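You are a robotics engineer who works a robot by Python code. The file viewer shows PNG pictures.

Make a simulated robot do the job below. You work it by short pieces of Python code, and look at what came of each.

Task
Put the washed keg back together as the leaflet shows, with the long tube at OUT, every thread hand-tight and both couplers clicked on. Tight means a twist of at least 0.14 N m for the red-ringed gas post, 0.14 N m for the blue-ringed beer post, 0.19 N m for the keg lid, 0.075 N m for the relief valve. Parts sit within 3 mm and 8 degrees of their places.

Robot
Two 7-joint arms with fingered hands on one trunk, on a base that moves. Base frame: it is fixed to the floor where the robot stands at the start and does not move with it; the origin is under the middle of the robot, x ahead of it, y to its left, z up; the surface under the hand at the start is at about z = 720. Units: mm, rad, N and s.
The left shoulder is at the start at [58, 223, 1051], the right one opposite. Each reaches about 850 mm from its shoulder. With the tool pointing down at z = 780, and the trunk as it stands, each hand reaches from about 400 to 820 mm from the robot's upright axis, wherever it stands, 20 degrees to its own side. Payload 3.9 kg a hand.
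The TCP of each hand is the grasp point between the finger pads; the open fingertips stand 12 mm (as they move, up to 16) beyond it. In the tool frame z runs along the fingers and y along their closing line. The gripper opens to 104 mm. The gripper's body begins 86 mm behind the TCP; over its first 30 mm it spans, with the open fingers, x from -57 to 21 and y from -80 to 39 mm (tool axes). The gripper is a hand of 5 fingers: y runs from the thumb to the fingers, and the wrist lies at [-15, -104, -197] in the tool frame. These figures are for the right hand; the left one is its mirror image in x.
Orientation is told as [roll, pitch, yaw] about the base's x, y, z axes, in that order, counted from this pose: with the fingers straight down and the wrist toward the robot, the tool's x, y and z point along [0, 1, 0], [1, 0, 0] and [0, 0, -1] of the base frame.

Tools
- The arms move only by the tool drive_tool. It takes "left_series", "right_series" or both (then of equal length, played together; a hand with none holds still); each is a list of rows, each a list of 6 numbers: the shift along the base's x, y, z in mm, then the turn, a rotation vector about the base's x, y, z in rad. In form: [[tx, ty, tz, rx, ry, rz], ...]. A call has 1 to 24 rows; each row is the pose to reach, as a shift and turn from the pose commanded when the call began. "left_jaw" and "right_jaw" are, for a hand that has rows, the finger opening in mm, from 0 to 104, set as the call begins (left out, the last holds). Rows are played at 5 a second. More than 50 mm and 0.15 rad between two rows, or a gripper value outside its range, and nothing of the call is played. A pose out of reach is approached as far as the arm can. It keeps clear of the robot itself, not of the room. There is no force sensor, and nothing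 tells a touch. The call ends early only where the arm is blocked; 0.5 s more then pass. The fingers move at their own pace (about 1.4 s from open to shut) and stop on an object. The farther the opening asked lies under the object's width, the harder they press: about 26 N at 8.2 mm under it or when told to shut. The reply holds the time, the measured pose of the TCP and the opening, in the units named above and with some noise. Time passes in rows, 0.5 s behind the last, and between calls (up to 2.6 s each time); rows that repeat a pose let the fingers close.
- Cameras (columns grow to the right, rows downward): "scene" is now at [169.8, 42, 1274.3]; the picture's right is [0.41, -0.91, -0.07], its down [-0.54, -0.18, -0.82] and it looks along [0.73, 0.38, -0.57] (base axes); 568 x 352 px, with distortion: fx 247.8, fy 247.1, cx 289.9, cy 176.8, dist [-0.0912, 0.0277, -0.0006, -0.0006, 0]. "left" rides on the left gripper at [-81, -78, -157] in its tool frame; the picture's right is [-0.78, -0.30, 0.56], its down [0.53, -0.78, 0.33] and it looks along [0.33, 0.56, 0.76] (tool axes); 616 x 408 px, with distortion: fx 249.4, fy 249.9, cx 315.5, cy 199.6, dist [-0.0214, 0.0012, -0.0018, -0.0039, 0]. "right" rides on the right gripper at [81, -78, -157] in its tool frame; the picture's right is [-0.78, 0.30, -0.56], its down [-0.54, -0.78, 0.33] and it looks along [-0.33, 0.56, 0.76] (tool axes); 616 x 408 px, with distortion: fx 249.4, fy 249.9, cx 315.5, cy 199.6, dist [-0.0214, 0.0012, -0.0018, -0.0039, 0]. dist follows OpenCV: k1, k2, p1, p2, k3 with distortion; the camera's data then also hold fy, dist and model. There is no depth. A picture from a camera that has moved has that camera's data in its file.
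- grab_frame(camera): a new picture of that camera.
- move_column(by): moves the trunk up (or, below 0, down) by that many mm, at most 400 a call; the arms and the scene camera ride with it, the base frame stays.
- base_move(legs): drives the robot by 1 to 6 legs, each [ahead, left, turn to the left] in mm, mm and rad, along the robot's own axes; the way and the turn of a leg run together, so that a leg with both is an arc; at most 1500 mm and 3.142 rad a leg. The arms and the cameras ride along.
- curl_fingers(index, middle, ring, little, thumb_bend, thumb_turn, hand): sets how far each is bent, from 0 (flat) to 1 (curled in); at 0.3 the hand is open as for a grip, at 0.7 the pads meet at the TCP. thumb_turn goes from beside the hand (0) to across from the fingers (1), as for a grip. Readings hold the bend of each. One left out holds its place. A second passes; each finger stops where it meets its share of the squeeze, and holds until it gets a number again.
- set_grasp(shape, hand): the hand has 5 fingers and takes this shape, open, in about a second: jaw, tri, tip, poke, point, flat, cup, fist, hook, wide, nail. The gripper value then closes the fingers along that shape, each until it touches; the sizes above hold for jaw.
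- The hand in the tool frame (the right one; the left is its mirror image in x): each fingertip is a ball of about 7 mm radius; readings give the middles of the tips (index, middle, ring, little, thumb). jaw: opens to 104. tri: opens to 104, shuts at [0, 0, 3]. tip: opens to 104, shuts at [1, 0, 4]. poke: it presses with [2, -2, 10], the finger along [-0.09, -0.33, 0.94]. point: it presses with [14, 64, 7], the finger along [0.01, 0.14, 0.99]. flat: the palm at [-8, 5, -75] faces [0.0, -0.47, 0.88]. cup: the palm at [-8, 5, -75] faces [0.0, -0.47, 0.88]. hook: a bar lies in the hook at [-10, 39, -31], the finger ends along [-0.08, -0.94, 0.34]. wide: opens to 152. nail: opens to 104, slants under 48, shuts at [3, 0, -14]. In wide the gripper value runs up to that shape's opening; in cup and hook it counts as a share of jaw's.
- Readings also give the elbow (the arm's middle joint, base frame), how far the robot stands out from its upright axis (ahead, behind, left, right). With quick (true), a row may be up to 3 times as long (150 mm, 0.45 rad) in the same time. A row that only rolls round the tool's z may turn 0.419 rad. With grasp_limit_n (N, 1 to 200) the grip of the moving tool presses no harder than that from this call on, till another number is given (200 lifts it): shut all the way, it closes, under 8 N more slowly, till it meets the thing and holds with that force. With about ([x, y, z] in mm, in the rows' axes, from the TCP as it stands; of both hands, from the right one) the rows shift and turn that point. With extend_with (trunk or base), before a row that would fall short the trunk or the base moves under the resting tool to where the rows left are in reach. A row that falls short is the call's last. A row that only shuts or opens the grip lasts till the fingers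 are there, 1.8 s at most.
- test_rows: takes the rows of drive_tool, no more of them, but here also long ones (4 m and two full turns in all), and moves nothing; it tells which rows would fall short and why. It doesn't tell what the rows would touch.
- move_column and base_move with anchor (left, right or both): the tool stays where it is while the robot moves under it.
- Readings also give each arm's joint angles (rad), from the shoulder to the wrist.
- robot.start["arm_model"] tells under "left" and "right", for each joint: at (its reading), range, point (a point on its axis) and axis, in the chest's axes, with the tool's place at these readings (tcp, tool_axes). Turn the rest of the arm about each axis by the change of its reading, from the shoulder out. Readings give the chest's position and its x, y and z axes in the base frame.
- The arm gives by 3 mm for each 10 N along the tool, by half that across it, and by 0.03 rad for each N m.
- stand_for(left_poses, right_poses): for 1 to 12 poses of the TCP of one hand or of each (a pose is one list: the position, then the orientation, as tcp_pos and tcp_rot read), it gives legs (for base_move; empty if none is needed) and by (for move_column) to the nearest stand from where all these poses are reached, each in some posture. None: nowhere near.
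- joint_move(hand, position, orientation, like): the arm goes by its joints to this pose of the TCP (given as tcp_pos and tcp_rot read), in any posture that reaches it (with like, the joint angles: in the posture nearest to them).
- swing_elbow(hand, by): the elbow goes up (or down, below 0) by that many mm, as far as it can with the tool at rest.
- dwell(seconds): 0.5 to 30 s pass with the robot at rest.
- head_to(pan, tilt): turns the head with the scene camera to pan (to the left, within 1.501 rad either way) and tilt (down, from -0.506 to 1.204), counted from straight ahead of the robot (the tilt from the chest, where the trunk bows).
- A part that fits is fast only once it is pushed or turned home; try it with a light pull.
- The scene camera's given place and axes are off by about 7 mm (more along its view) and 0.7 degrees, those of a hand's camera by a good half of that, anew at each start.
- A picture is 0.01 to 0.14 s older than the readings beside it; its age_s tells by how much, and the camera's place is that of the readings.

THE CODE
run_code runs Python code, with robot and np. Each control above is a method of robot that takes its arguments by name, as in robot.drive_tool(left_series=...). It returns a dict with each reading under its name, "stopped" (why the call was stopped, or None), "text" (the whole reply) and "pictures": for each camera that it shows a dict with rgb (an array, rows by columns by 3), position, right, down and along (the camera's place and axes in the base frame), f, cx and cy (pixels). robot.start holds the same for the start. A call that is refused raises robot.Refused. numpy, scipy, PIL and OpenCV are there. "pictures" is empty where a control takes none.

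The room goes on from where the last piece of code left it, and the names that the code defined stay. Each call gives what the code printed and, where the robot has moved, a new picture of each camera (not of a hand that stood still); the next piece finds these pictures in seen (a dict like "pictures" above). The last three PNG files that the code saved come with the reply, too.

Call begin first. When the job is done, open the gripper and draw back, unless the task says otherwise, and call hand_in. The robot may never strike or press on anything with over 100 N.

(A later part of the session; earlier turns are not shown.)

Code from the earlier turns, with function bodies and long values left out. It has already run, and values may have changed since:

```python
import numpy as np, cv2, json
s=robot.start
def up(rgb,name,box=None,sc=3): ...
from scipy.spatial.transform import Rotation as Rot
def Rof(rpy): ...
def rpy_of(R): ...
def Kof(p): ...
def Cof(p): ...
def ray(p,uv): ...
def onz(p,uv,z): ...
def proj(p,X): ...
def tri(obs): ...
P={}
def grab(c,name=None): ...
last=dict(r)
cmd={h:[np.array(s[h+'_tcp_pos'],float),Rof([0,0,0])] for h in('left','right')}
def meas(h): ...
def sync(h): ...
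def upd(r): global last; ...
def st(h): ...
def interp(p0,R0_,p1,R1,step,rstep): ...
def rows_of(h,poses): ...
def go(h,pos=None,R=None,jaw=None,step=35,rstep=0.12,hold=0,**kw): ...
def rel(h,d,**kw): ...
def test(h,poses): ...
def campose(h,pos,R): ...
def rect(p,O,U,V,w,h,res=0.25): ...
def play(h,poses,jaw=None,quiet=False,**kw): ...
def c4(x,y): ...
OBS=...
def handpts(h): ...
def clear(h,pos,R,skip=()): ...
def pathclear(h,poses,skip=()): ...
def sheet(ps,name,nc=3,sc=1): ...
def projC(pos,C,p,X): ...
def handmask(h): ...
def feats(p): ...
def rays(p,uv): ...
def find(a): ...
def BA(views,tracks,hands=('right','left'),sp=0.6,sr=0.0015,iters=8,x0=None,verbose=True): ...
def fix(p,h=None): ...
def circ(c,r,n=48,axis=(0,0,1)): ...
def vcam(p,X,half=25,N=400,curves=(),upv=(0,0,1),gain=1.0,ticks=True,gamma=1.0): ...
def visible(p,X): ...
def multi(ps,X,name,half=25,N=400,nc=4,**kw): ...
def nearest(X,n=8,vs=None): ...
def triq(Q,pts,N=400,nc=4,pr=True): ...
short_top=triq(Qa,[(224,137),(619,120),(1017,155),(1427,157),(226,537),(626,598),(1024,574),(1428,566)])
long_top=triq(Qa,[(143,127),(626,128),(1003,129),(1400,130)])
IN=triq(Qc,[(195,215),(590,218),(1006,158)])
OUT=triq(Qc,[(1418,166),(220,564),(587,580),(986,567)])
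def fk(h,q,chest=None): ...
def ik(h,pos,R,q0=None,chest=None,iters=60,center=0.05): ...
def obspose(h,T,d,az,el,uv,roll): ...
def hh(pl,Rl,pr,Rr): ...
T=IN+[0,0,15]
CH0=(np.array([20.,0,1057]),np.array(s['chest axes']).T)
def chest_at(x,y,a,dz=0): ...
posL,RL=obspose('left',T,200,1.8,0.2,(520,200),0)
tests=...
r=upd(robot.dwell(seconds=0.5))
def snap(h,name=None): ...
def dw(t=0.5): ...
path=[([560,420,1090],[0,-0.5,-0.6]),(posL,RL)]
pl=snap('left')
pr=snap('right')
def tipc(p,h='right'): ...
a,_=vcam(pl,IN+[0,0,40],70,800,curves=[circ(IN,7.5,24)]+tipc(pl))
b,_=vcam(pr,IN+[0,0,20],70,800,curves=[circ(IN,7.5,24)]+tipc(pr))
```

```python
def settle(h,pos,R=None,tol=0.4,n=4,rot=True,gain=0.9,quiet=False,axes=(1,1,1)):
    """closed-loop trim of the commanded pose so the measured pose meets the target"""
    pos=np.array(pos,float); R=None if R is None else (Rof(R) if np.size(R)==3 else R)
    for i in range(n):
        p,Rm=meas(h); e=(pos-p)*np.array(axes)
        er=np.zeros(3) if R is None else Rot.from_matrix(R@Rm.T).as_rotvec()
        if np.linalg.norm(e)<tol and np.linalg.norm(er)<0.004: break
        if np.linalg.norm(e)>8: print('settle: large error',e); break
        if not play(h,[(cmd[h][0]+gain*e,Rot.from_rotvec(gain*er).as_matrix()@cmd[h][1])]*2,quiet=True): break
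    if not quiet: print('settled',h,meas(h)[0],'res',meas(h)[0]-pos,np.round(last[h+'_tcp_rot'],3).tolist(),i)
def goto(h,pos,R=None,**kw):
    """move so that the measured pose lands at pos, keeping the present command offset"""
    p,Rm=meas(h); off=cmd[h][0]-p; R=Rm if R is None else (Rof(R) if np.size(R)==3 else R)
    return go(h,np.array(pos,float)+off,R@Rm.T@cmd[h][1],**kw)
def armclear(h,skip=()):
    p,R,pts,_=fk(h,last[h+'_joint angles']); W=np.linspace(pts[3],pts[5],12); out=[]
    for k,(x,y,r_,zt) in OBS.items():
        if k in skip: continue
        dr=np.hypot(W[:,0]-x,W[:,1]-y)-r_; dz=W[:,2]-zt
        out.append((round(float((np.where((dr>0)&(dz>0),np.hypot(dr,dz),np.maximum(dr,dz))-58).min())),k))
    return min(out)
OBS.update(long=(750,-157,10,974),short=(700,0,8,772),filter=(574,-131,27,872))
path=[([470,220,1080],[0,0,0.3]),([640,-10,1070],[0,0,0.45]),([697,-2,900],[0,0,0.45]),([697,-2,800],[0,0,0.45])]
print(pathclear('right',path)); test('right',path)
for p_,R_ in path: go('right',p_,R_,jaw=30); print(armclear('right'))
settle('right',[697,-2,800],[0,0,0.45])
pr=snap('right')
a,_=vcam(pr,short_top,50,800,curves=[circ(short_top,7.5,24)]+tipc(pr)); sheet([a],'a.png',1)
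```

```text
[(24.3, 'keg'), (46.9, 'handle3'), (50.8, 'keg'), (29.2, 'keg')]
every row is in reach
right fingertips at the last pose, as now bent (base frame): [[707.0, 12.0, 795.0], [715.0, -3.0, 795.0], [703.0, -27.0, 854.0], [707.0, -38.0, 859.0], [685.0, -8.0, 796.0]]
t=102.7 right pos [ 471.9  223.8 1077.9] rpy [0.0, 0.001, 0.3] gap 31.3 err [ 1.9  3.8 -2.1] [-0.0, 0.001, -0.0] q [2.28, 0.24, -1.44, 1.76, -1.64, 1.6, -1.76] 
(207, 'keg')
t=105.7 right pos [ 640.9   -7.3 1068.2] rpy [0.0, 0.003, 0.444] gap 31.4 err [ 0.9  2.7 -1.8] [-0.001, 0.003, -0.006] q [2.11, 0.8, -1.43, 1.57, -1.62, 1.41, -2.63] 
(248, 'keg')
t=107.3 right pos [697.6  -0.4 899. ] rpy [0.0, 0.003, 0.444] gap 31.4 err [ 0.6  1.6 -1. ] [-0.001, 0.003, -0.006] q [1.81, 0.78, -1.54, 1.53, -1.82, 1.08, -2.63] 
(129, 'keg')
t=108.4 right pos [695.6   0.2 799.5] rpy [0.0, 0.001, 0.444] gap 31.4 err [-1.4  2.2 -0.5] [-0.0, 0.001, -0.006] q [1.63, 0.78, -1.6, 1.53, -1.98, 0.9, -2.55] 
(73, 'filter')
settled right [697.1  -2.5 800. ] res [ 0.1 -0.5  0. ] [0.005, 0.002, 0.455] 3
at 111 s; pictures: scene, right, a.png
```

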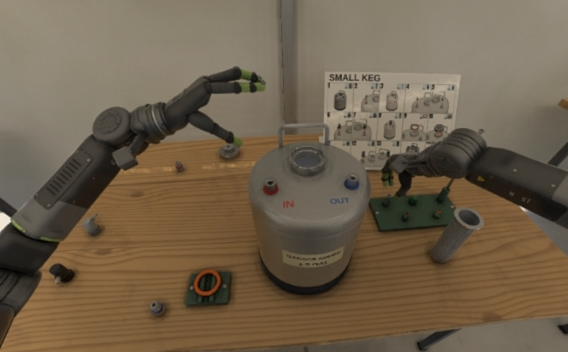

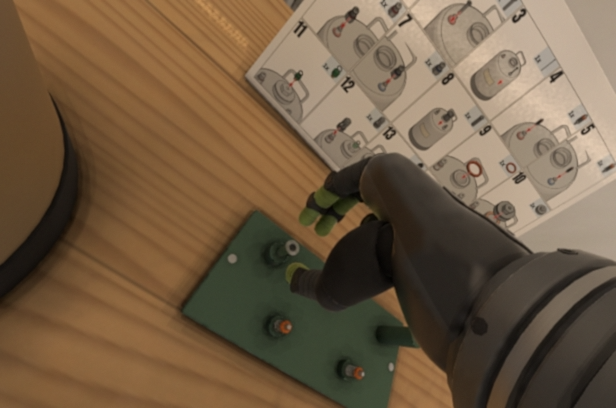

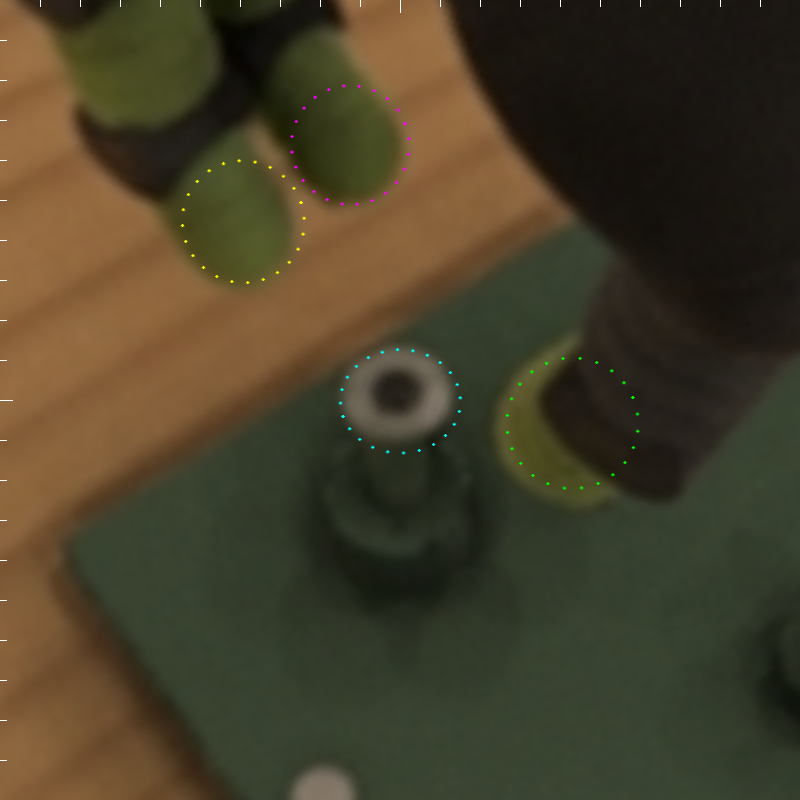

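```python
goto('right',[697.0,-1.3,764.5],[0,0,0.45],step=10,hold=1)
settle('right',[697.0,-1.3,764.5],[0,0,0.45])
p0=snap('right')
go('right',jaw=16,hold=3,grasp_limit_n=5); print(last['right_fingertips'])
p1=snap('right')
go('right',jaw=0,hold=8,grasp_limit_n=5); print(last['right_fingertips'])
p2=snap('right')
sheet([vcam(p,short_top,35,520,curves=[circ(short_top,7,24)],gamma=0.7)[0] for p in(p0,p1,p2)],'a.png',3)
```

```text
t=111.7 right pos [696.   -1.6 763.9] rpy [-0.001, -0.001, 0.444] gap 31.4 err [ 0.09 -0.44 -1.86] [0.006, 0.002, -0.004] q [1.6, 0.77, -1.65, 1.51, -2.02, 0.83, -2.52] 
settled right [696.   -0.1 764.9] res [-1.   1.2  0.4] [0.005, 0.001, 0.453] 3
t=116.2 right pos [696.1   0.2 765. ] rpy [0.005, 0.001, 0.453] gap 16.9 err [ 0.73  1.81 -1.3 ] [0.003, -0.0, -0.0] q [1.6, 0.78, -1.65, 1.51, -2.01, 0.83, -2.54] 
[[8.1, 15.5, 3.5], [-8.8, 14.7, 4.0], [-24.3, -6.9, -54.4], [-36.8, -8.4, -62.0], [0.4, -16.7, 3.6]]
t=119.0 right pos [696.3   0.  764.7] rpy [0.005, 0.001, 0.453] gap 0.3 err [ 0.93  1.61 -1.6 ] [0.003, -0.0, -0.0] q [1.6, 0.78, -1.65, 1.51, -2.01, 0.83, -2.54] 
[[8.9, 5.7, 4.3], [-7.8, 2.7, 2.7], [-25.7, -5.7, -62.5], [-37.3, -7.0, -67.3], [0.6, -5.5, 2.7]]
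at 119 s; pictures: scene, right, a.png
```

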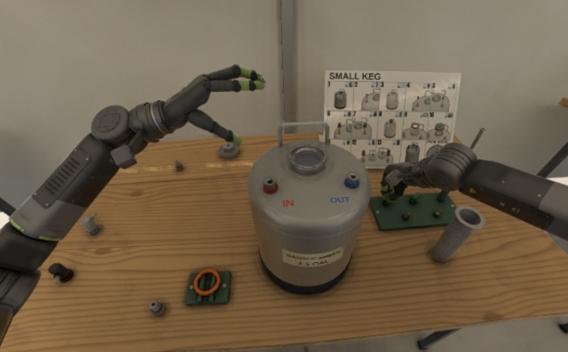

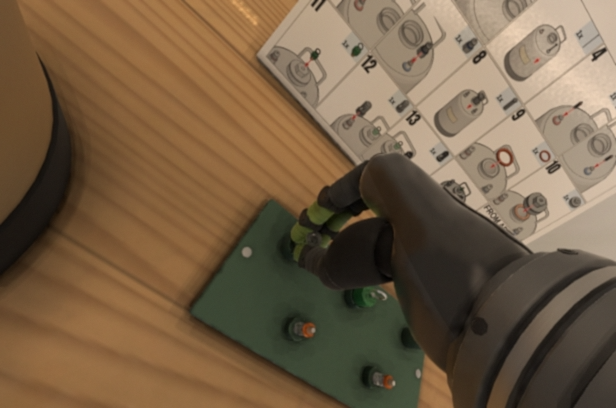

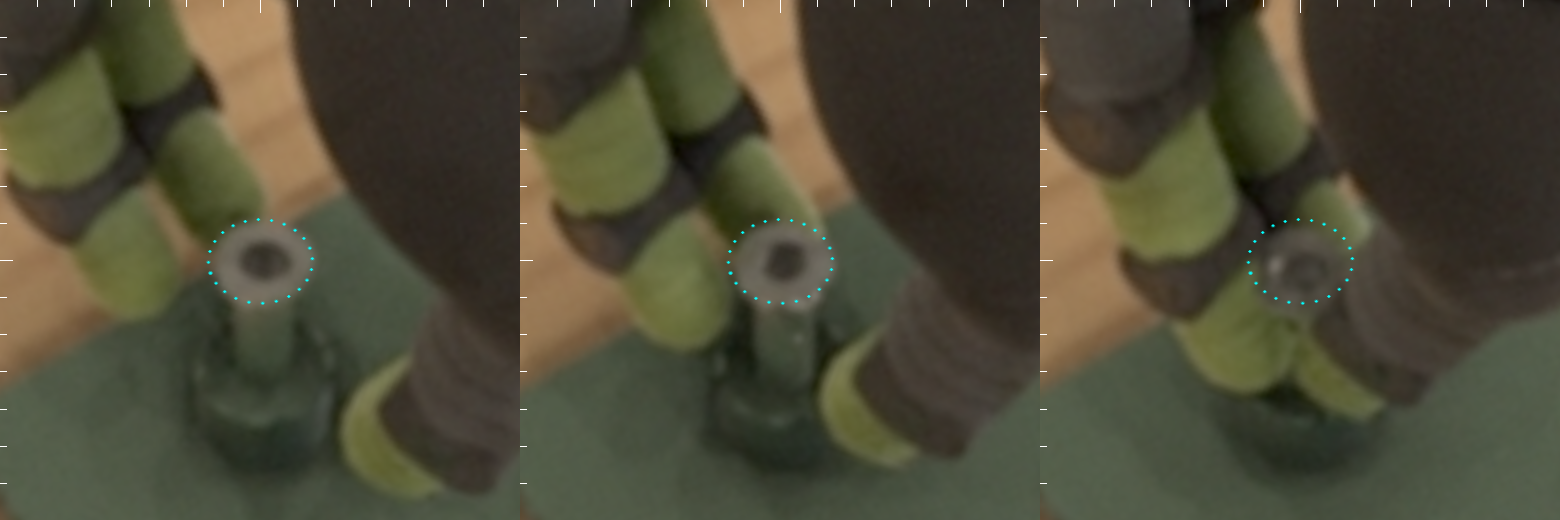

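```python
rel('right',[0,0,12],step=4,hold=1); p0=snap('right')
rel('right',[0,0,28],step=6,hold=1); p1=snap('right'); print(last['right_fingertips'])
sheet([vcam(p,p['tcp']-[0,0,12],40,700,gamma=0.7)[0] for p in(p0,p1)],'a.png',2)
```

```text
t=120.0 right pos [695.3   0.4 776.5] rpy [0.005, 0.001, 0.453] gap 0.3 err [-0.07  2.01 -1.8 ] [0.003, -0.0, -0.0] q [1.62, 0.78, -1.64, 1.52, -1.99, 0.85, -2.55] 
t=121.3 right pos [696.7  -1.3 804.3] rpy [0.005, 0.001, 0.453] gap 0.3 err [ 1.33  0.31 -2.  ] [0.003, -0.0, -0.0] q [1.66, 0.79, -1.62, 1.53, -1.95, 0.9, -2.57] 
[[9.1, 7.6, 3.7], [-7.7, 3.3, 4.0], [-25.7, -5.7, -62.5], [-37.3, -7.0, -67.3], [0.6, -5.5, 2.7]]
at 121 s; pictures: scene, right, a.png
```

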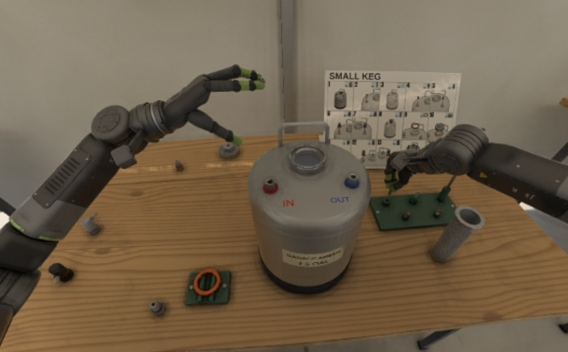

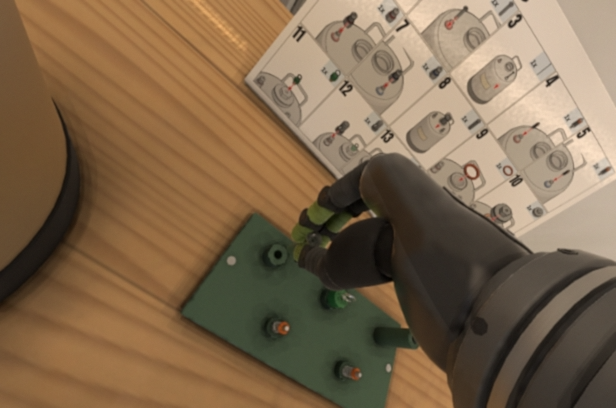

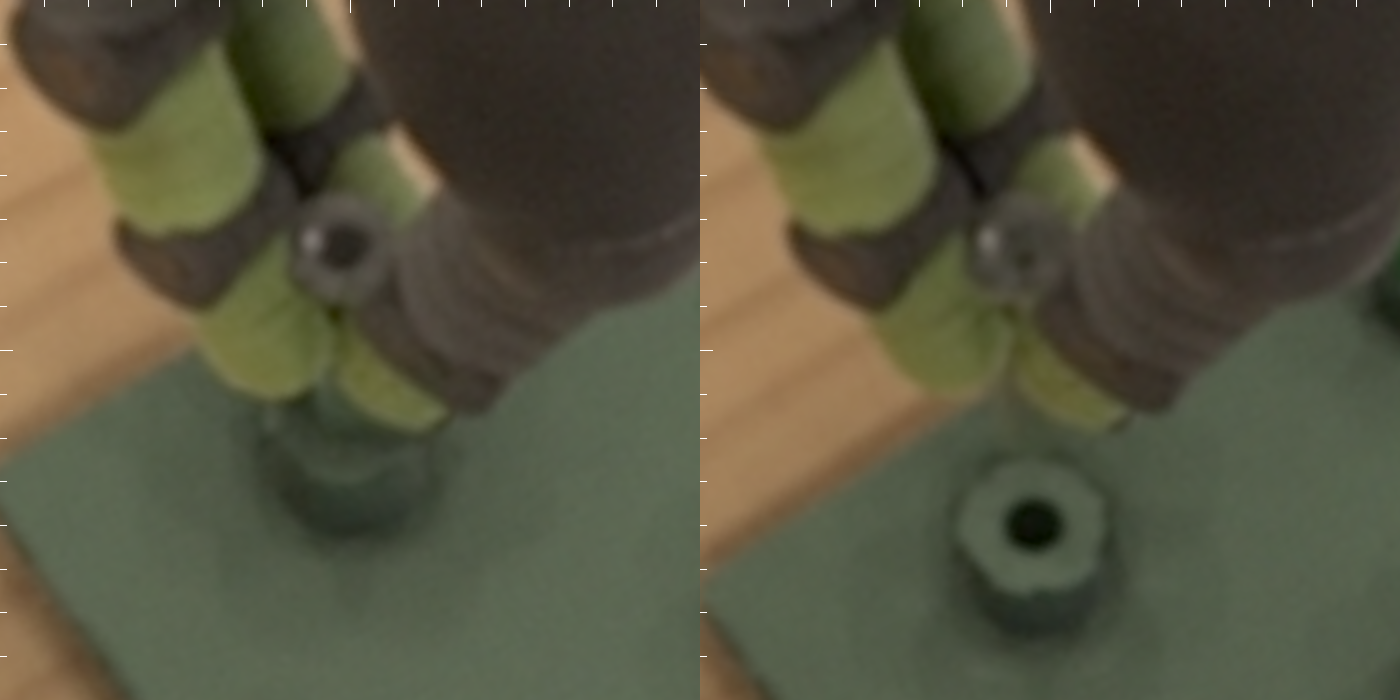

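```python
path=[([697,-2,900],[0,0,0.45]),([640,-10,1090],[0,0,0.45]),([470,220,1090],[0,0,0.3]),(IN+[-3,-1,55],[0,0,0.3])]
for p_,R_ in path: go('right',p_,R_,step=30)
dw()
pl=snap('left');pr=snap('right')
Q=multi([pl,pr],IN+[0,0,30],'a.png',half=45,N=800,nc=2,curves=[circ(IN,7.5,24)],gamma=0.8)
```

```text
t=122.5 right pos [699.3  -1.2 897.3] rpy [0.005, 0.001, 0.453] gap 0.3 err [ 2.3  0.8 -2.7] [0.004, 0.003, 0.003] q [1.81, 0.78, -1.54, 1.52, -1.81, 1.07, -2.64] 
t=124.4 right pos [ 641.5   -8.1 1089.3] rpy [0.004, 0.0, 0.445] gap 0.3 err [ 1.5  1.9 -0.7] [0.004, 0.002, -0.005] q [2.12, 0.78, -1.4, 1.52, -1.6, 1.45, -2.65] 
t=127.1 right pos [ 468.8  220.9 1087.9] rpy [-0.002, 0.0, 0.298] gap 0.3 err [-1.2  0.9 -2.1] [-0.002, -0.001, -0.002] q [2.31, 0.24, -1.44, 1.74, -1.6, 1.61, -1.77] 
t=128.6 right pos [ 461.9  241.7 1044.3] rpy [-0.002, 0.0, 0.3] gap 0.3 err [ 0.39 -0.28 -0.68] [-0.002, -0.001, -0.0] q [2.26, 0.18, -1.48, 1.79, -1.67, 1.57, -1.67]
at 129 s; pictures: scene, right, a.png
```

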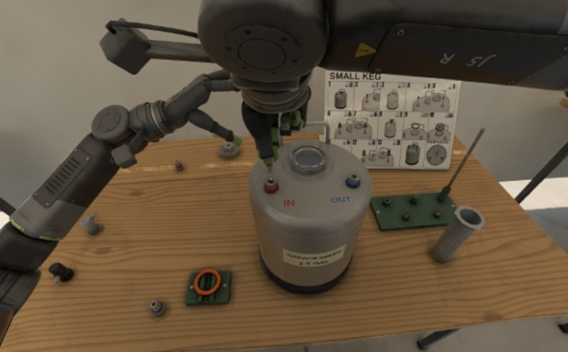

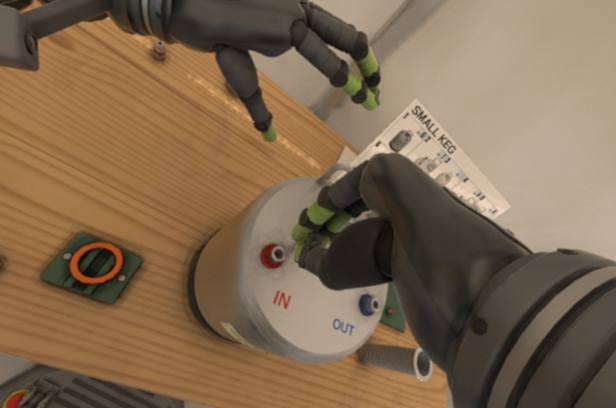

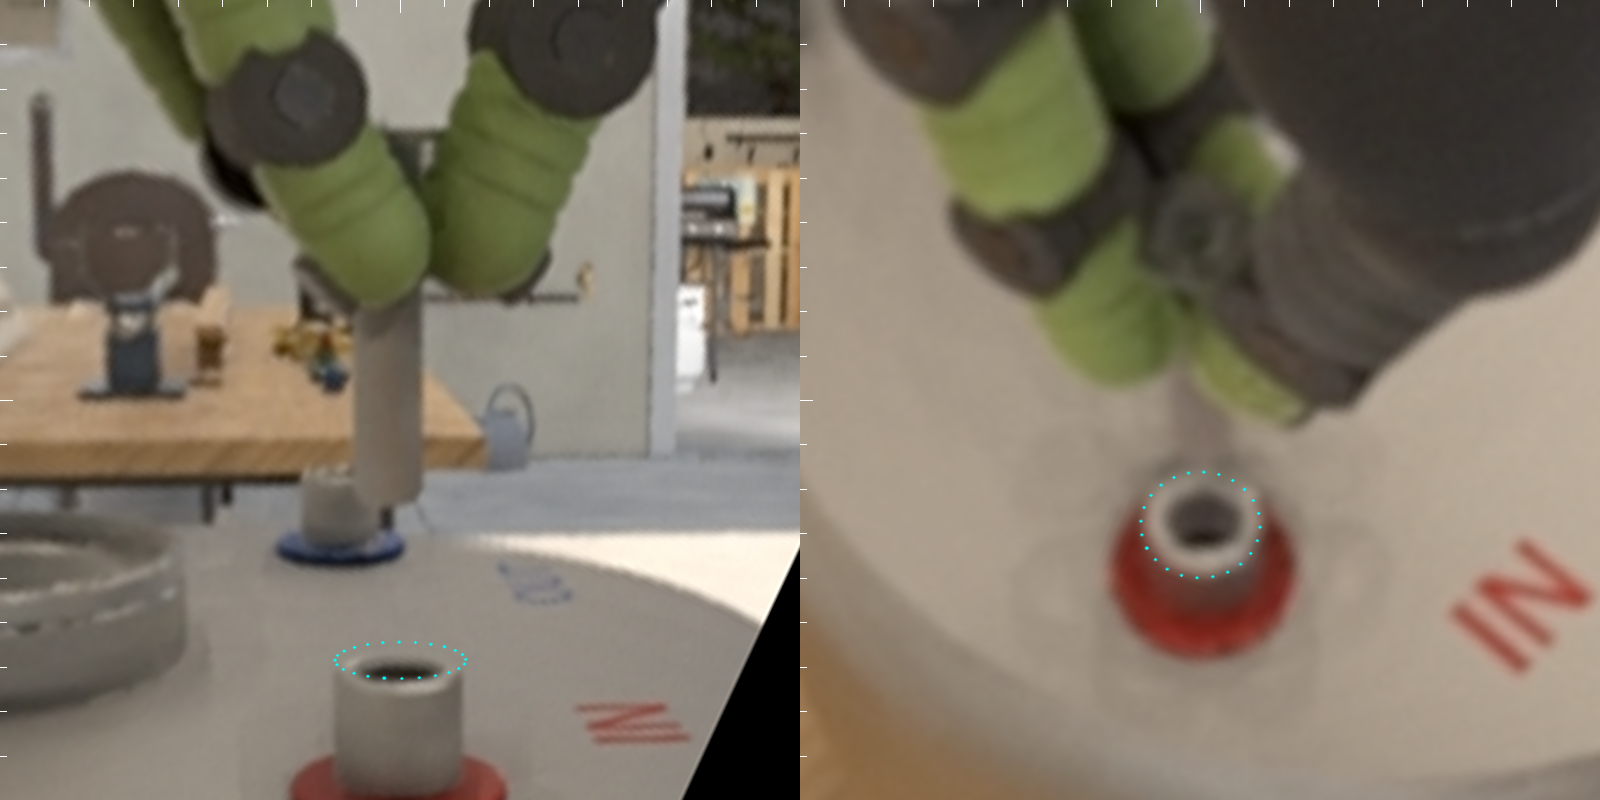

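```python
def stretch(im,lo=1,hi=99):
    a,b=np.percentile(im,[lo,hi]); return np.clip((im-a)/(b-a)*255,0,255).astype(np.uint8)
def look(X,half=25,N=700,cams=('left','right'),name='a.png',curves=(),wait=True,**kw):
    global LP,Q
    if wait: dw()
    LP=[snap(c) for c in cams]
    o=[vcam(p,X,half,N,curves=curves,**kw) for p in LP]
    sheet([stretch(a) for a,b in o],name,len(o)); Q=[b for a,b in o]; return Q
def t2(*pts,N=700): return triq(Q,pts,N=N,nc=len(Q))
print(t2((387,497),(1200,450),N=800)-t2((399,672),(1204,522),N=800))
rel('right',[-1.4,0.3,-14],step=5,hold=1)
look(IN+[0,0,10]);
```

```text
[ 465.36  242.98 1008.54] [0.72 0.72]
[465.06 242.01 988.24] [0.21 0.21]
[ 0.29  0.97 20.3 ]
t=130.0 right pos [ 461.5  241.7 1028.2] rpy [-0.002, 0.0, 0.298] gap 0.3 err [ 1.39 -0.58 -2.78] [-0.002, -0.001, -0.002] q [2.24, 0.19, -1.5, 1.82, -1.7, 1.55, -1.64]
at 131 s; pictures: scene, right, a.png
```

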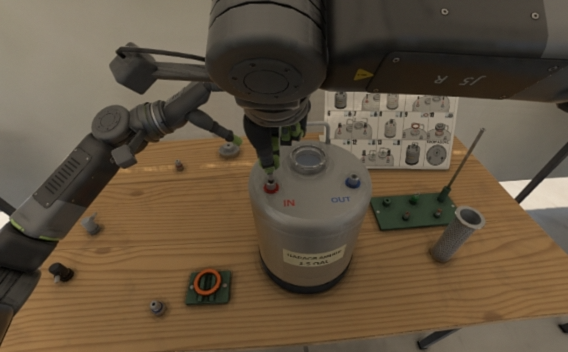

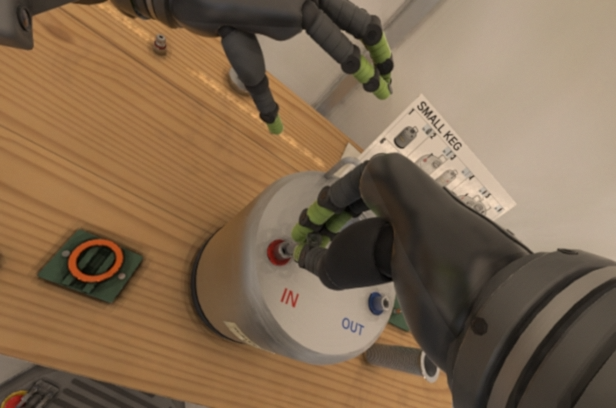

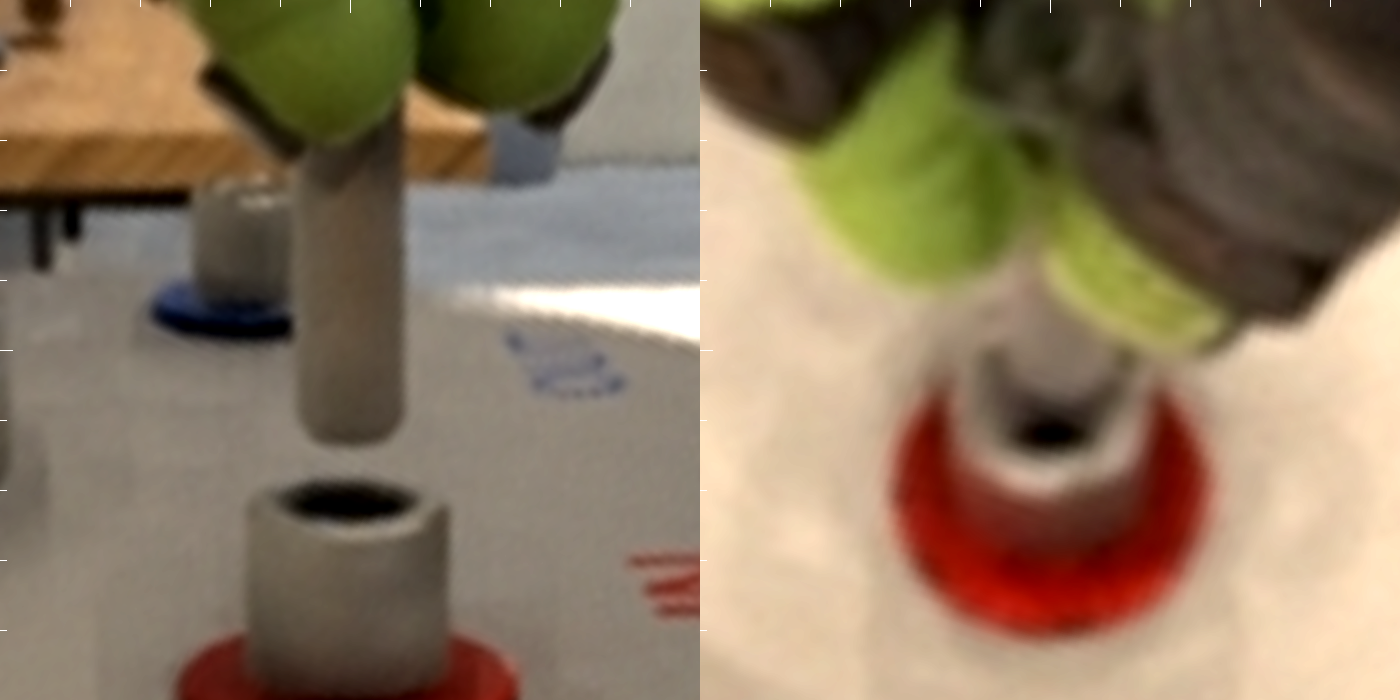

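```python
rel('right',[0,0,-10],step=2.5,hold=1)
look(IN+[0,0,10],name='a.png');
```

```text
t=131.8 right pos [ 460.6  242.9 1020.2] rpy [-0.002, 0.0, 0.3] gap 0.3 err [ 0.49  0.62 -0.78] [-0.002, -0.001, -0.0] q [2.22, 0.18, -1.52, 1.83, -1.71, 1.54, -1.62]
at 132 s; pictures: scene, right, a.png
```

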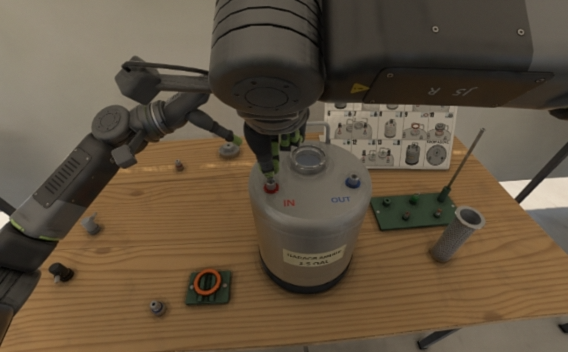

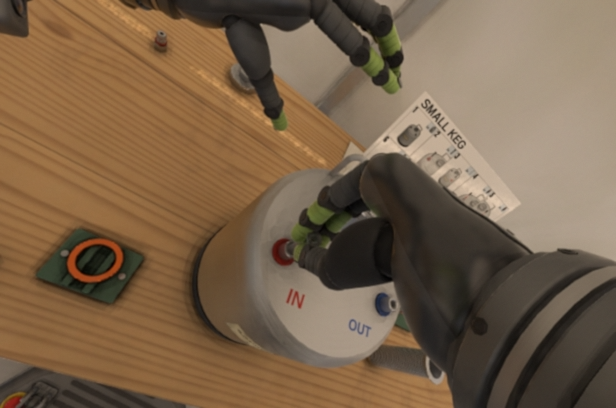

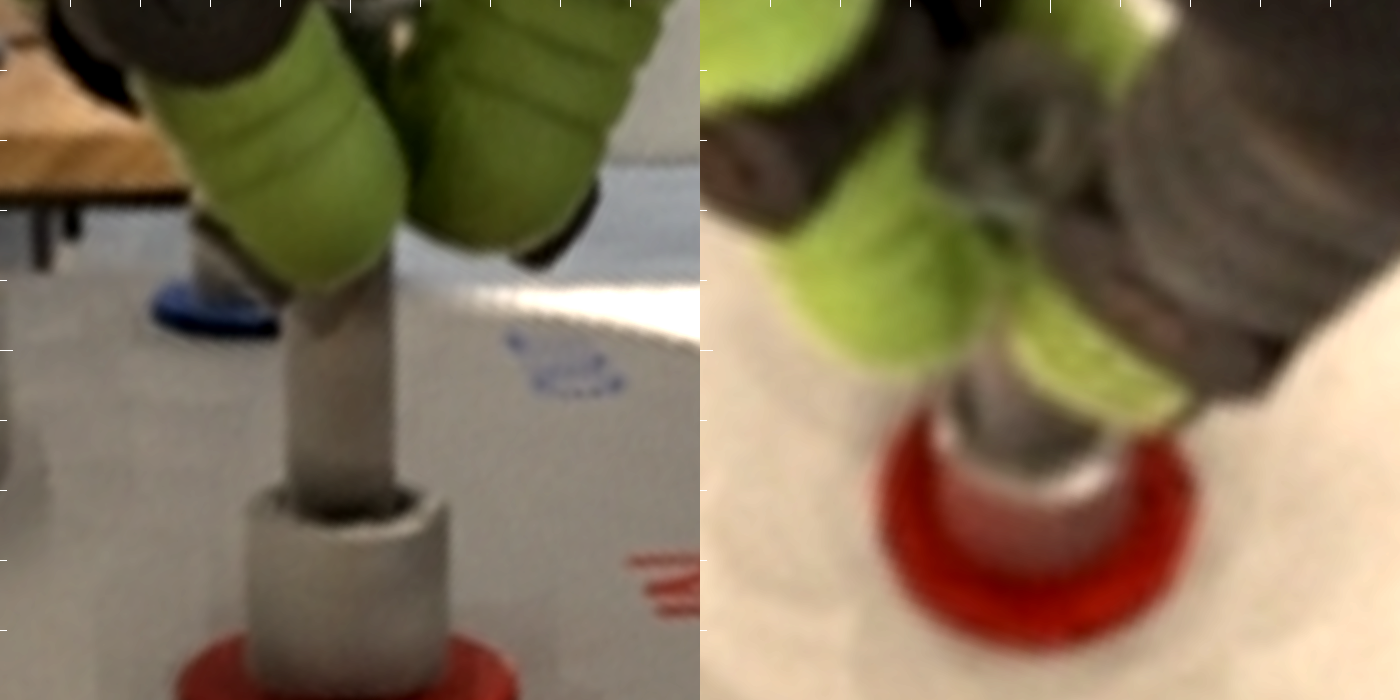

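```python
rel('right',[-0.3,-0.3,-12],step=3,hold=1)
look(IN+[0,0,10],name='a.png');
go('right',jaw=22,hold=5)
look(IN+[0,0,10],name='b.png');
```

```text
t=133.7 right pos [ 461.4  241.9 1008.3] rpy [-0.002, 0.002, 0.298] gap 0.3 err [ 1.59 -0.08 -0.68] [-0.003, 0.001, -0.002] q [2.21, 0.19, -1.53, 1.85, -1.74, 1.53, -1.6] 
t=136.1 right pos [ 461.4  241.9 1008.4] rpy [-0.002, 0.0, 0.3] gap 22.0 err [ 1.59 -0.08 -0.58] [-0.002, -0.001, -0.0] q [2.21, 0.19, -1.53, 1.85, -1.74, 1.53, -1.6]
at 137 s; pictures: scene, right, a.png, b.png
```

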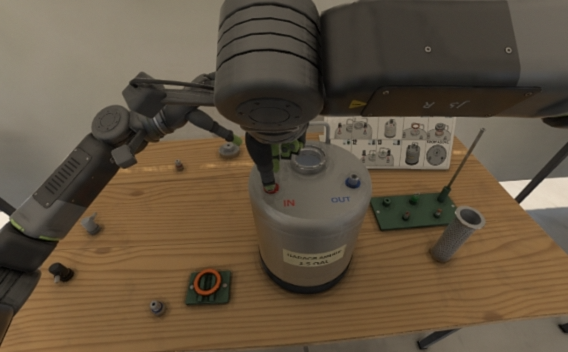

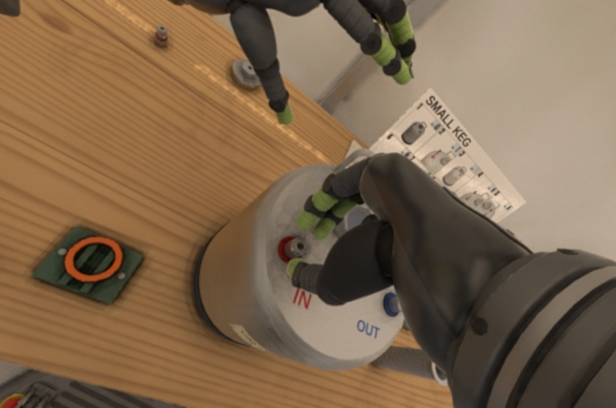

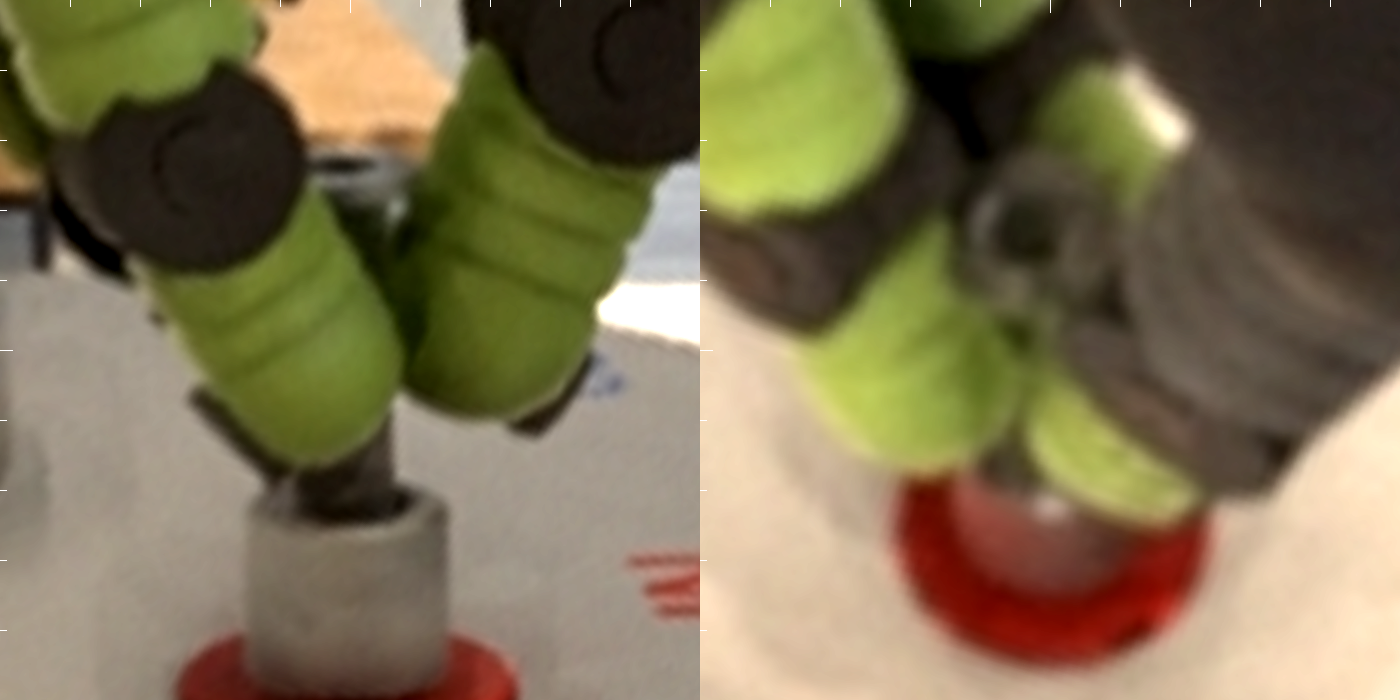

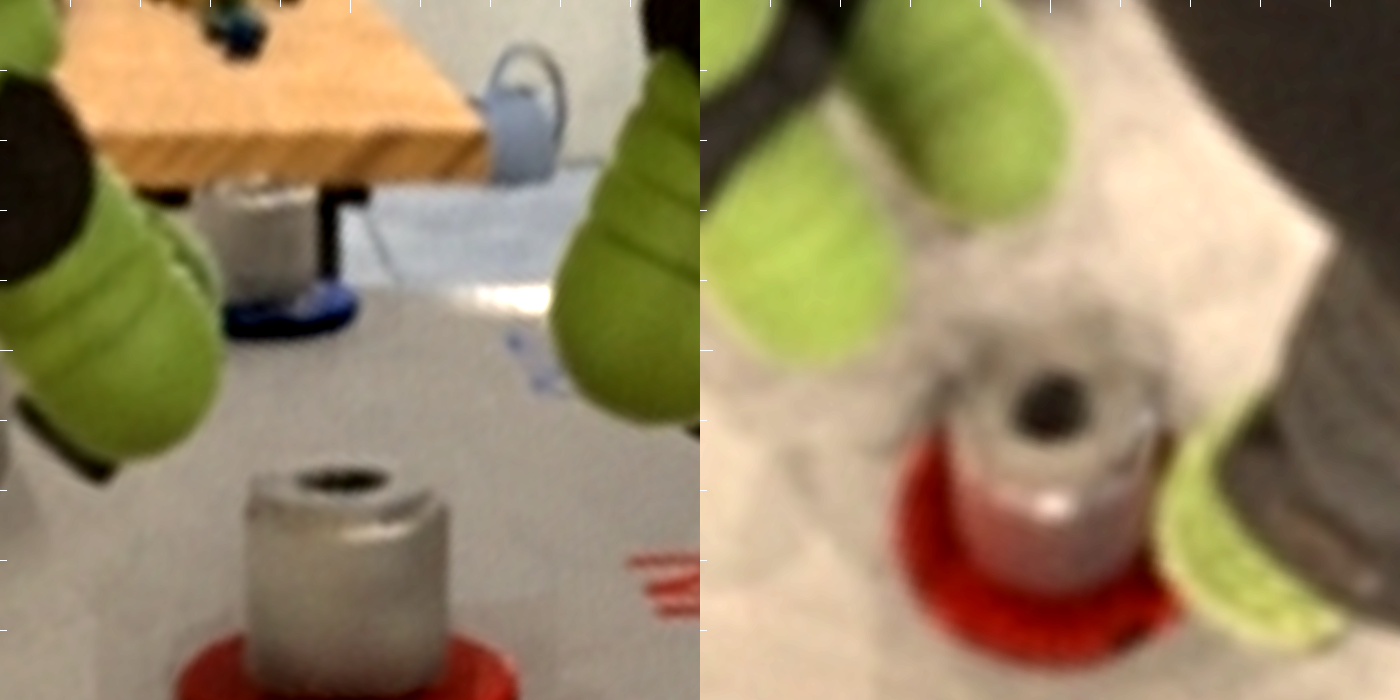

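```python
path=[(IN+[-3,-1,80],[0,0,0.3]),([640,-30,1080],[0,0,0.2]),([750,-157,1030],[0,0,0.1])]
print(pathclear('right',path)); test('right',path+[([750,-157,964],[0,0,0.1]),([750,-157,1040],[0,0,0.1])])
for p_,R_ in path: go('right',p_,R_,jaw=30)
dw(); pr=snap('right')
vs=[pr]+nearest([738,-153,760],7)
Qa=multi(vs,[738,-156,760],'a.png',half=45,gamma=0.7)
Qb=multi([pr],long_top,'b.png',half=40,N=600,gamma=0.7,curves=[circ(long_top,6.5,24)])
```

```text
[(3.7, 'keg'), (45.8, 'handle3'), (59.3, 'long')]
every row is in reach
right fingertips at the last pose, as now bent (base frame): [[768.0, -145.0, 1035.0], [771.0, -163.0, 1035.0], [746.0, -182.0, 1094.0], [747.0, -193.0, 1100.0], [732.0, -158.0, 1036.0]]
t=137.5 right pos [ 463.3  243.5 1068.5] rpy [-0.002, 0.002, 0.3] gap 28.8 err [ 1.79  1.52 -1.48] [-0.003, 0.001, 0.0] q [2.28, 0.18, -1.45, 1.74, -1.64, 1.59, -1.71] 
t=140.8 right pos [ 642.9  -31.3 1077.7] rpy [0.005, 0.0, 0.202] gap 28.8 err [ 2.9 -1.3 -2.3] [0.005, 0.001, 0.002] q [2.21, 0.81, -1.52, 1.59, -1.67, 1.47, -2.4] 
t=143.1 right pos [ 751.8 -158.1 1026.9] rpy [0.002, -0.004, 0.096] gap 28.8 err [ 1.8 -1.1 -3.1] [0.002, -0.004, -0.004] q [2.06, 0.83, -1.53, 1.14, -1.72, 1.3, -2.77]
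at 144 s; pictures: scene, right, a.png, b.png
```

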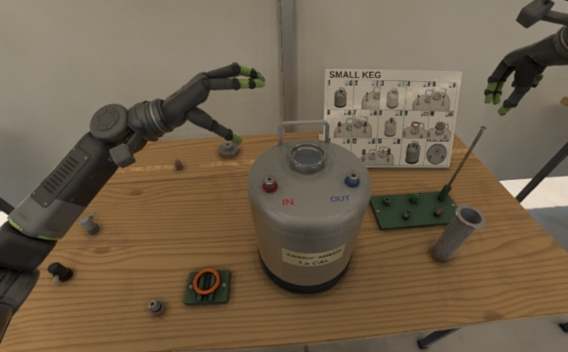

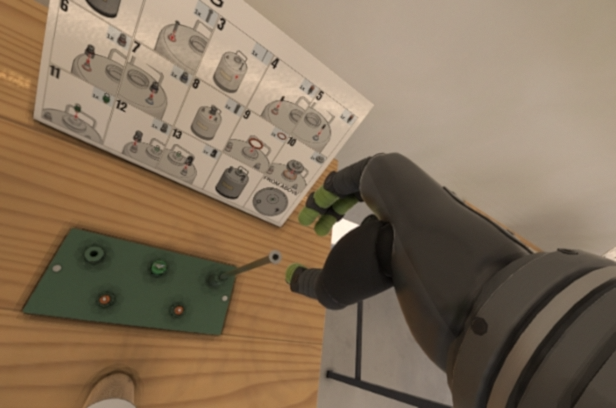

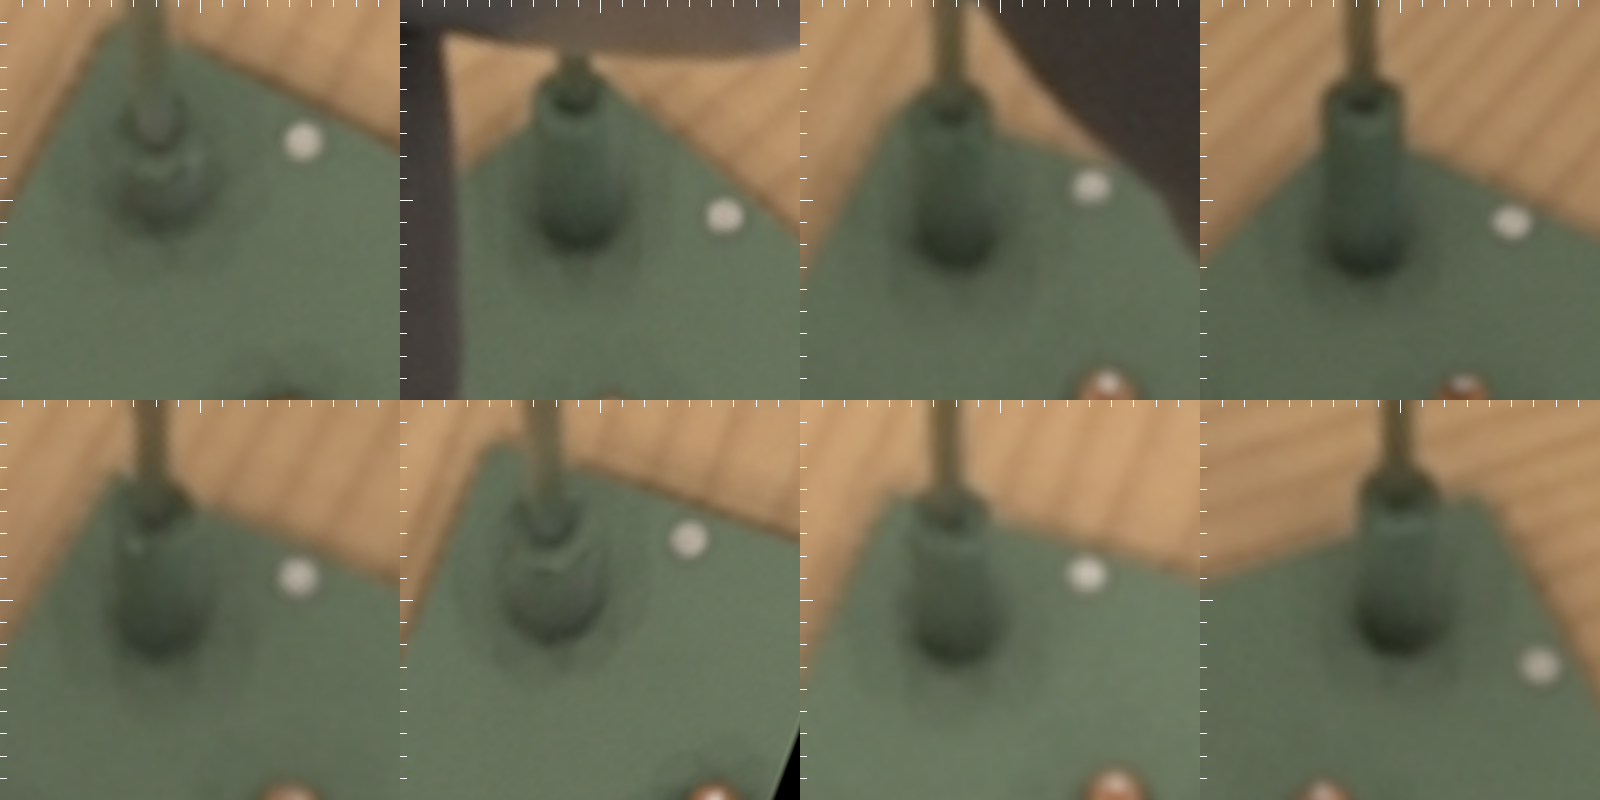

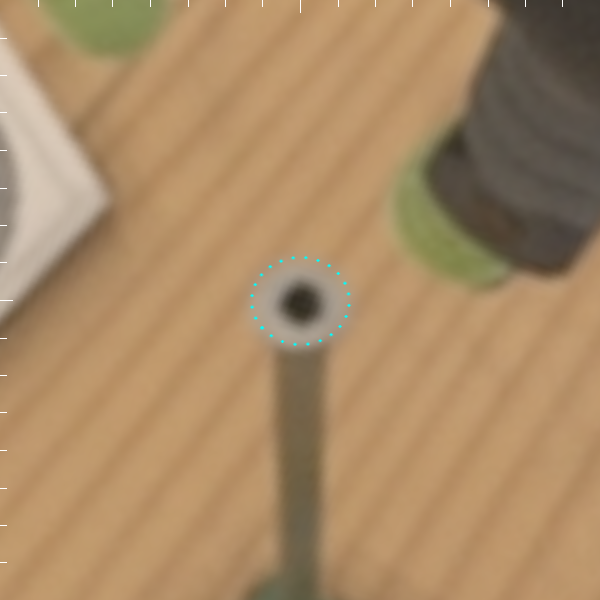

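```python
long_sock=triq(Qa,[(153,130),(574,97),(952,108),(1362,100),(153,513),(547,523),(950,513),(1398,493)])
ax=(long_top-long_sock);ax/=np.linalg.norm(ax);print(ax*100)
def settle(h,pos,tol=0.6,n=3,gain=0.7,quiet=False,axes=(1,1,1)):
    pos=np.array(pos,float)
    for i in range(n):
        p,Rm=meas(h); e=(pos-p)*np.array(axes)
        if np.linalg.norm(e)<tol: break
        if np.linalg.norm(e)>8: print('settle: large error',e); break
        if not play(h,[(cmd[h][0]+gain*e,cmd[h][1])]*2,quiet=True): break
    if not quiet: print('settled',h,meas(h)[0],'res',meas(h)[0]-pos,np.round(last[h+'_tcp_rot'],3).tolist())
Rg=Rof([0,0,0.1]); g=long_top-ax*10-Rg@np.array([0.3,3,3.5])
goto('right',g+[0,0,22],Rg,step=15,hold=1); settle('right',g+[0,0,22])
goto('right',g,Rg,step=8,hold=1); settle('right',g)
p0=snap('right')
go('right',jaw=16,hold=3,grasp_limit_n=6); p1=snap('right')
go('right',jaw=0,hold=8,grasp_limit_n=6); print(last['right_fingertips'])
p2=snap('right')
sheet([vcam(p,long_top,35,520,curves=[circ(long_top,6.5,24)],gamma=0.7)[0] for p in(p0,p1,p2)],'a.png',3)
```

```text
[ 753.15 -156.77  779.81] [0.62 0.26 0.37 0.39 0.47 0.88 0.38 0.13]
[ -0.21  -0.09 100.  ]
t=144.6 right pos [ 748.6 -158.4  988.1] rpy [0.004, 0.004, 0.096] gap 28.8 err [ 0.59 -1.76 -1.3 ] [0.006, 0.001, -0.008] q [2.0, 0.88, -1.55, 1.23, -1.74, 1.24, -2.71] 
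settled right [ 750.7 -157.7  985. ] res [ 0.89 -0.16 -1.5 ] [0.004, 0.006, 0.098]
t=147.7 right pos [ 748.3 -158.   965.4] rpy [-0.004, -0.005, 0.106] gap 28.8 err [ 0.02 -0.19 -1.34] [0.002, -0.003, 0.0] q [1.96, 0.9, -1.58, 1.27, -1.76, 1.18, -2.7] 
settled right [ 748.4 -156.3  965.3] res [-1.41  1.24  0.8 ] [-0.004, -0.005, 0.108]
t=150.8 right pos [ 748.5 -156.3  965.3] rpy [-0.004, -0.005, 0.108] gap 15.6 err [ 0.47  0.89 -1.37] [0.002, -0.003, 0.002] q [1.96, 0.9, -1.58, 1.26, -1.76, 1.18, -2.7] 
t=153.7 right pos [ 748.5 -156.5  965.1] rpy [-0.004, -0.005, 0.108] gap 0.0 err [ 0.47  0.69 -1.57] [0.002, -0.003, 0.002] q [1.96, 0.9, -1.58, 1.26, -1.76, 1.18, -2.7] 
[[9.7, 4.1, 4.3], [-9.6, 3.0, 2.7], [-25.2, -3.8, -66.4], [-36.5, -5.1, -70.7], [-0.6, -6.2, 1.9]]
at 154 s; pictures: scene, right, a.png
```

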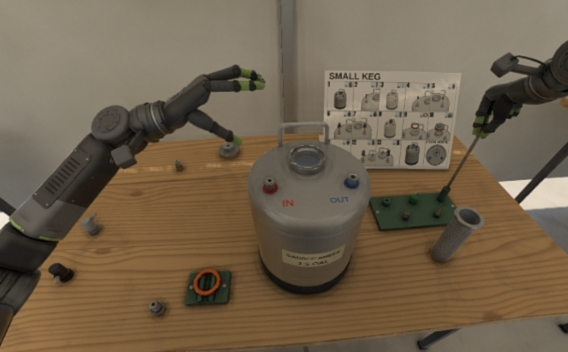

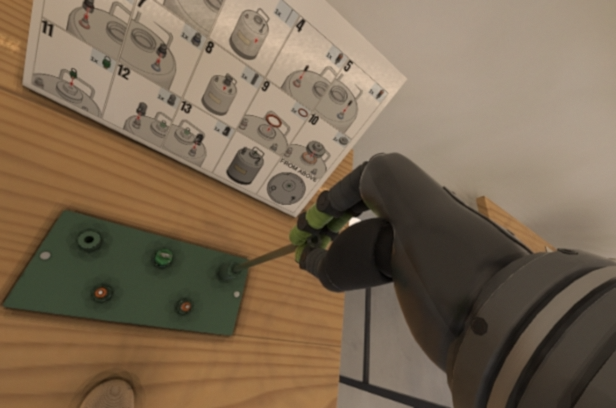

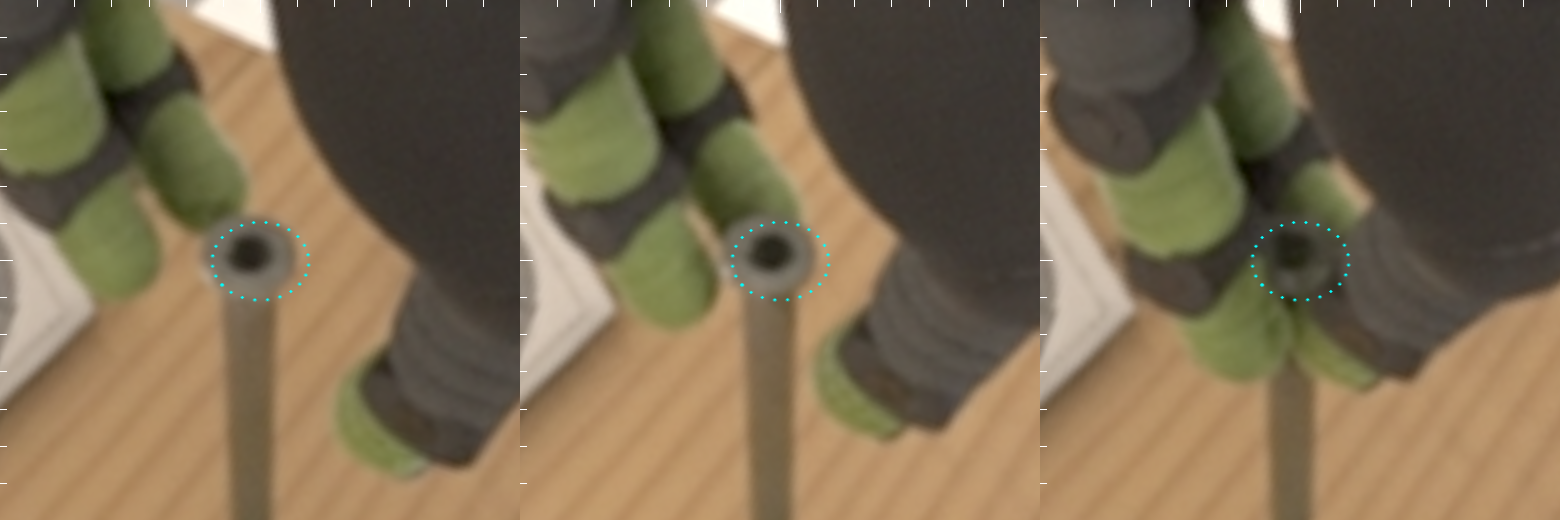

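```python
rel('right',[0,0,35],step=5,hold=1); dw(); p1=snap('right'); print(last['right_fingertips'])
sheet([vcam(p,p['tcp']-[0,0,12],40,700,gamma=0.7)[0] for p in(p2,p1)],'a.png',2)
```

```text
t=155.7 right pos [ 749.3 -154.2 1001.4] rpy [-0.006, -0.005, 0.108] gap 0.0 err [ 1.27  2.99 -0.27] [0.0, -0.003, 0.002] q [2.02, 0.86, -1.56, 1.21, -1.74, 1.25, -2.73] 
[[9.5, 4.0, 4.3], [-8.8, 1.0, 3.0], [-25.2, -3.8, -66.4], [-36.5, -5.1, -70.7], [0.3, -4.4, 2.3]]
at 156 s; pictures: scene, right, a.png
```

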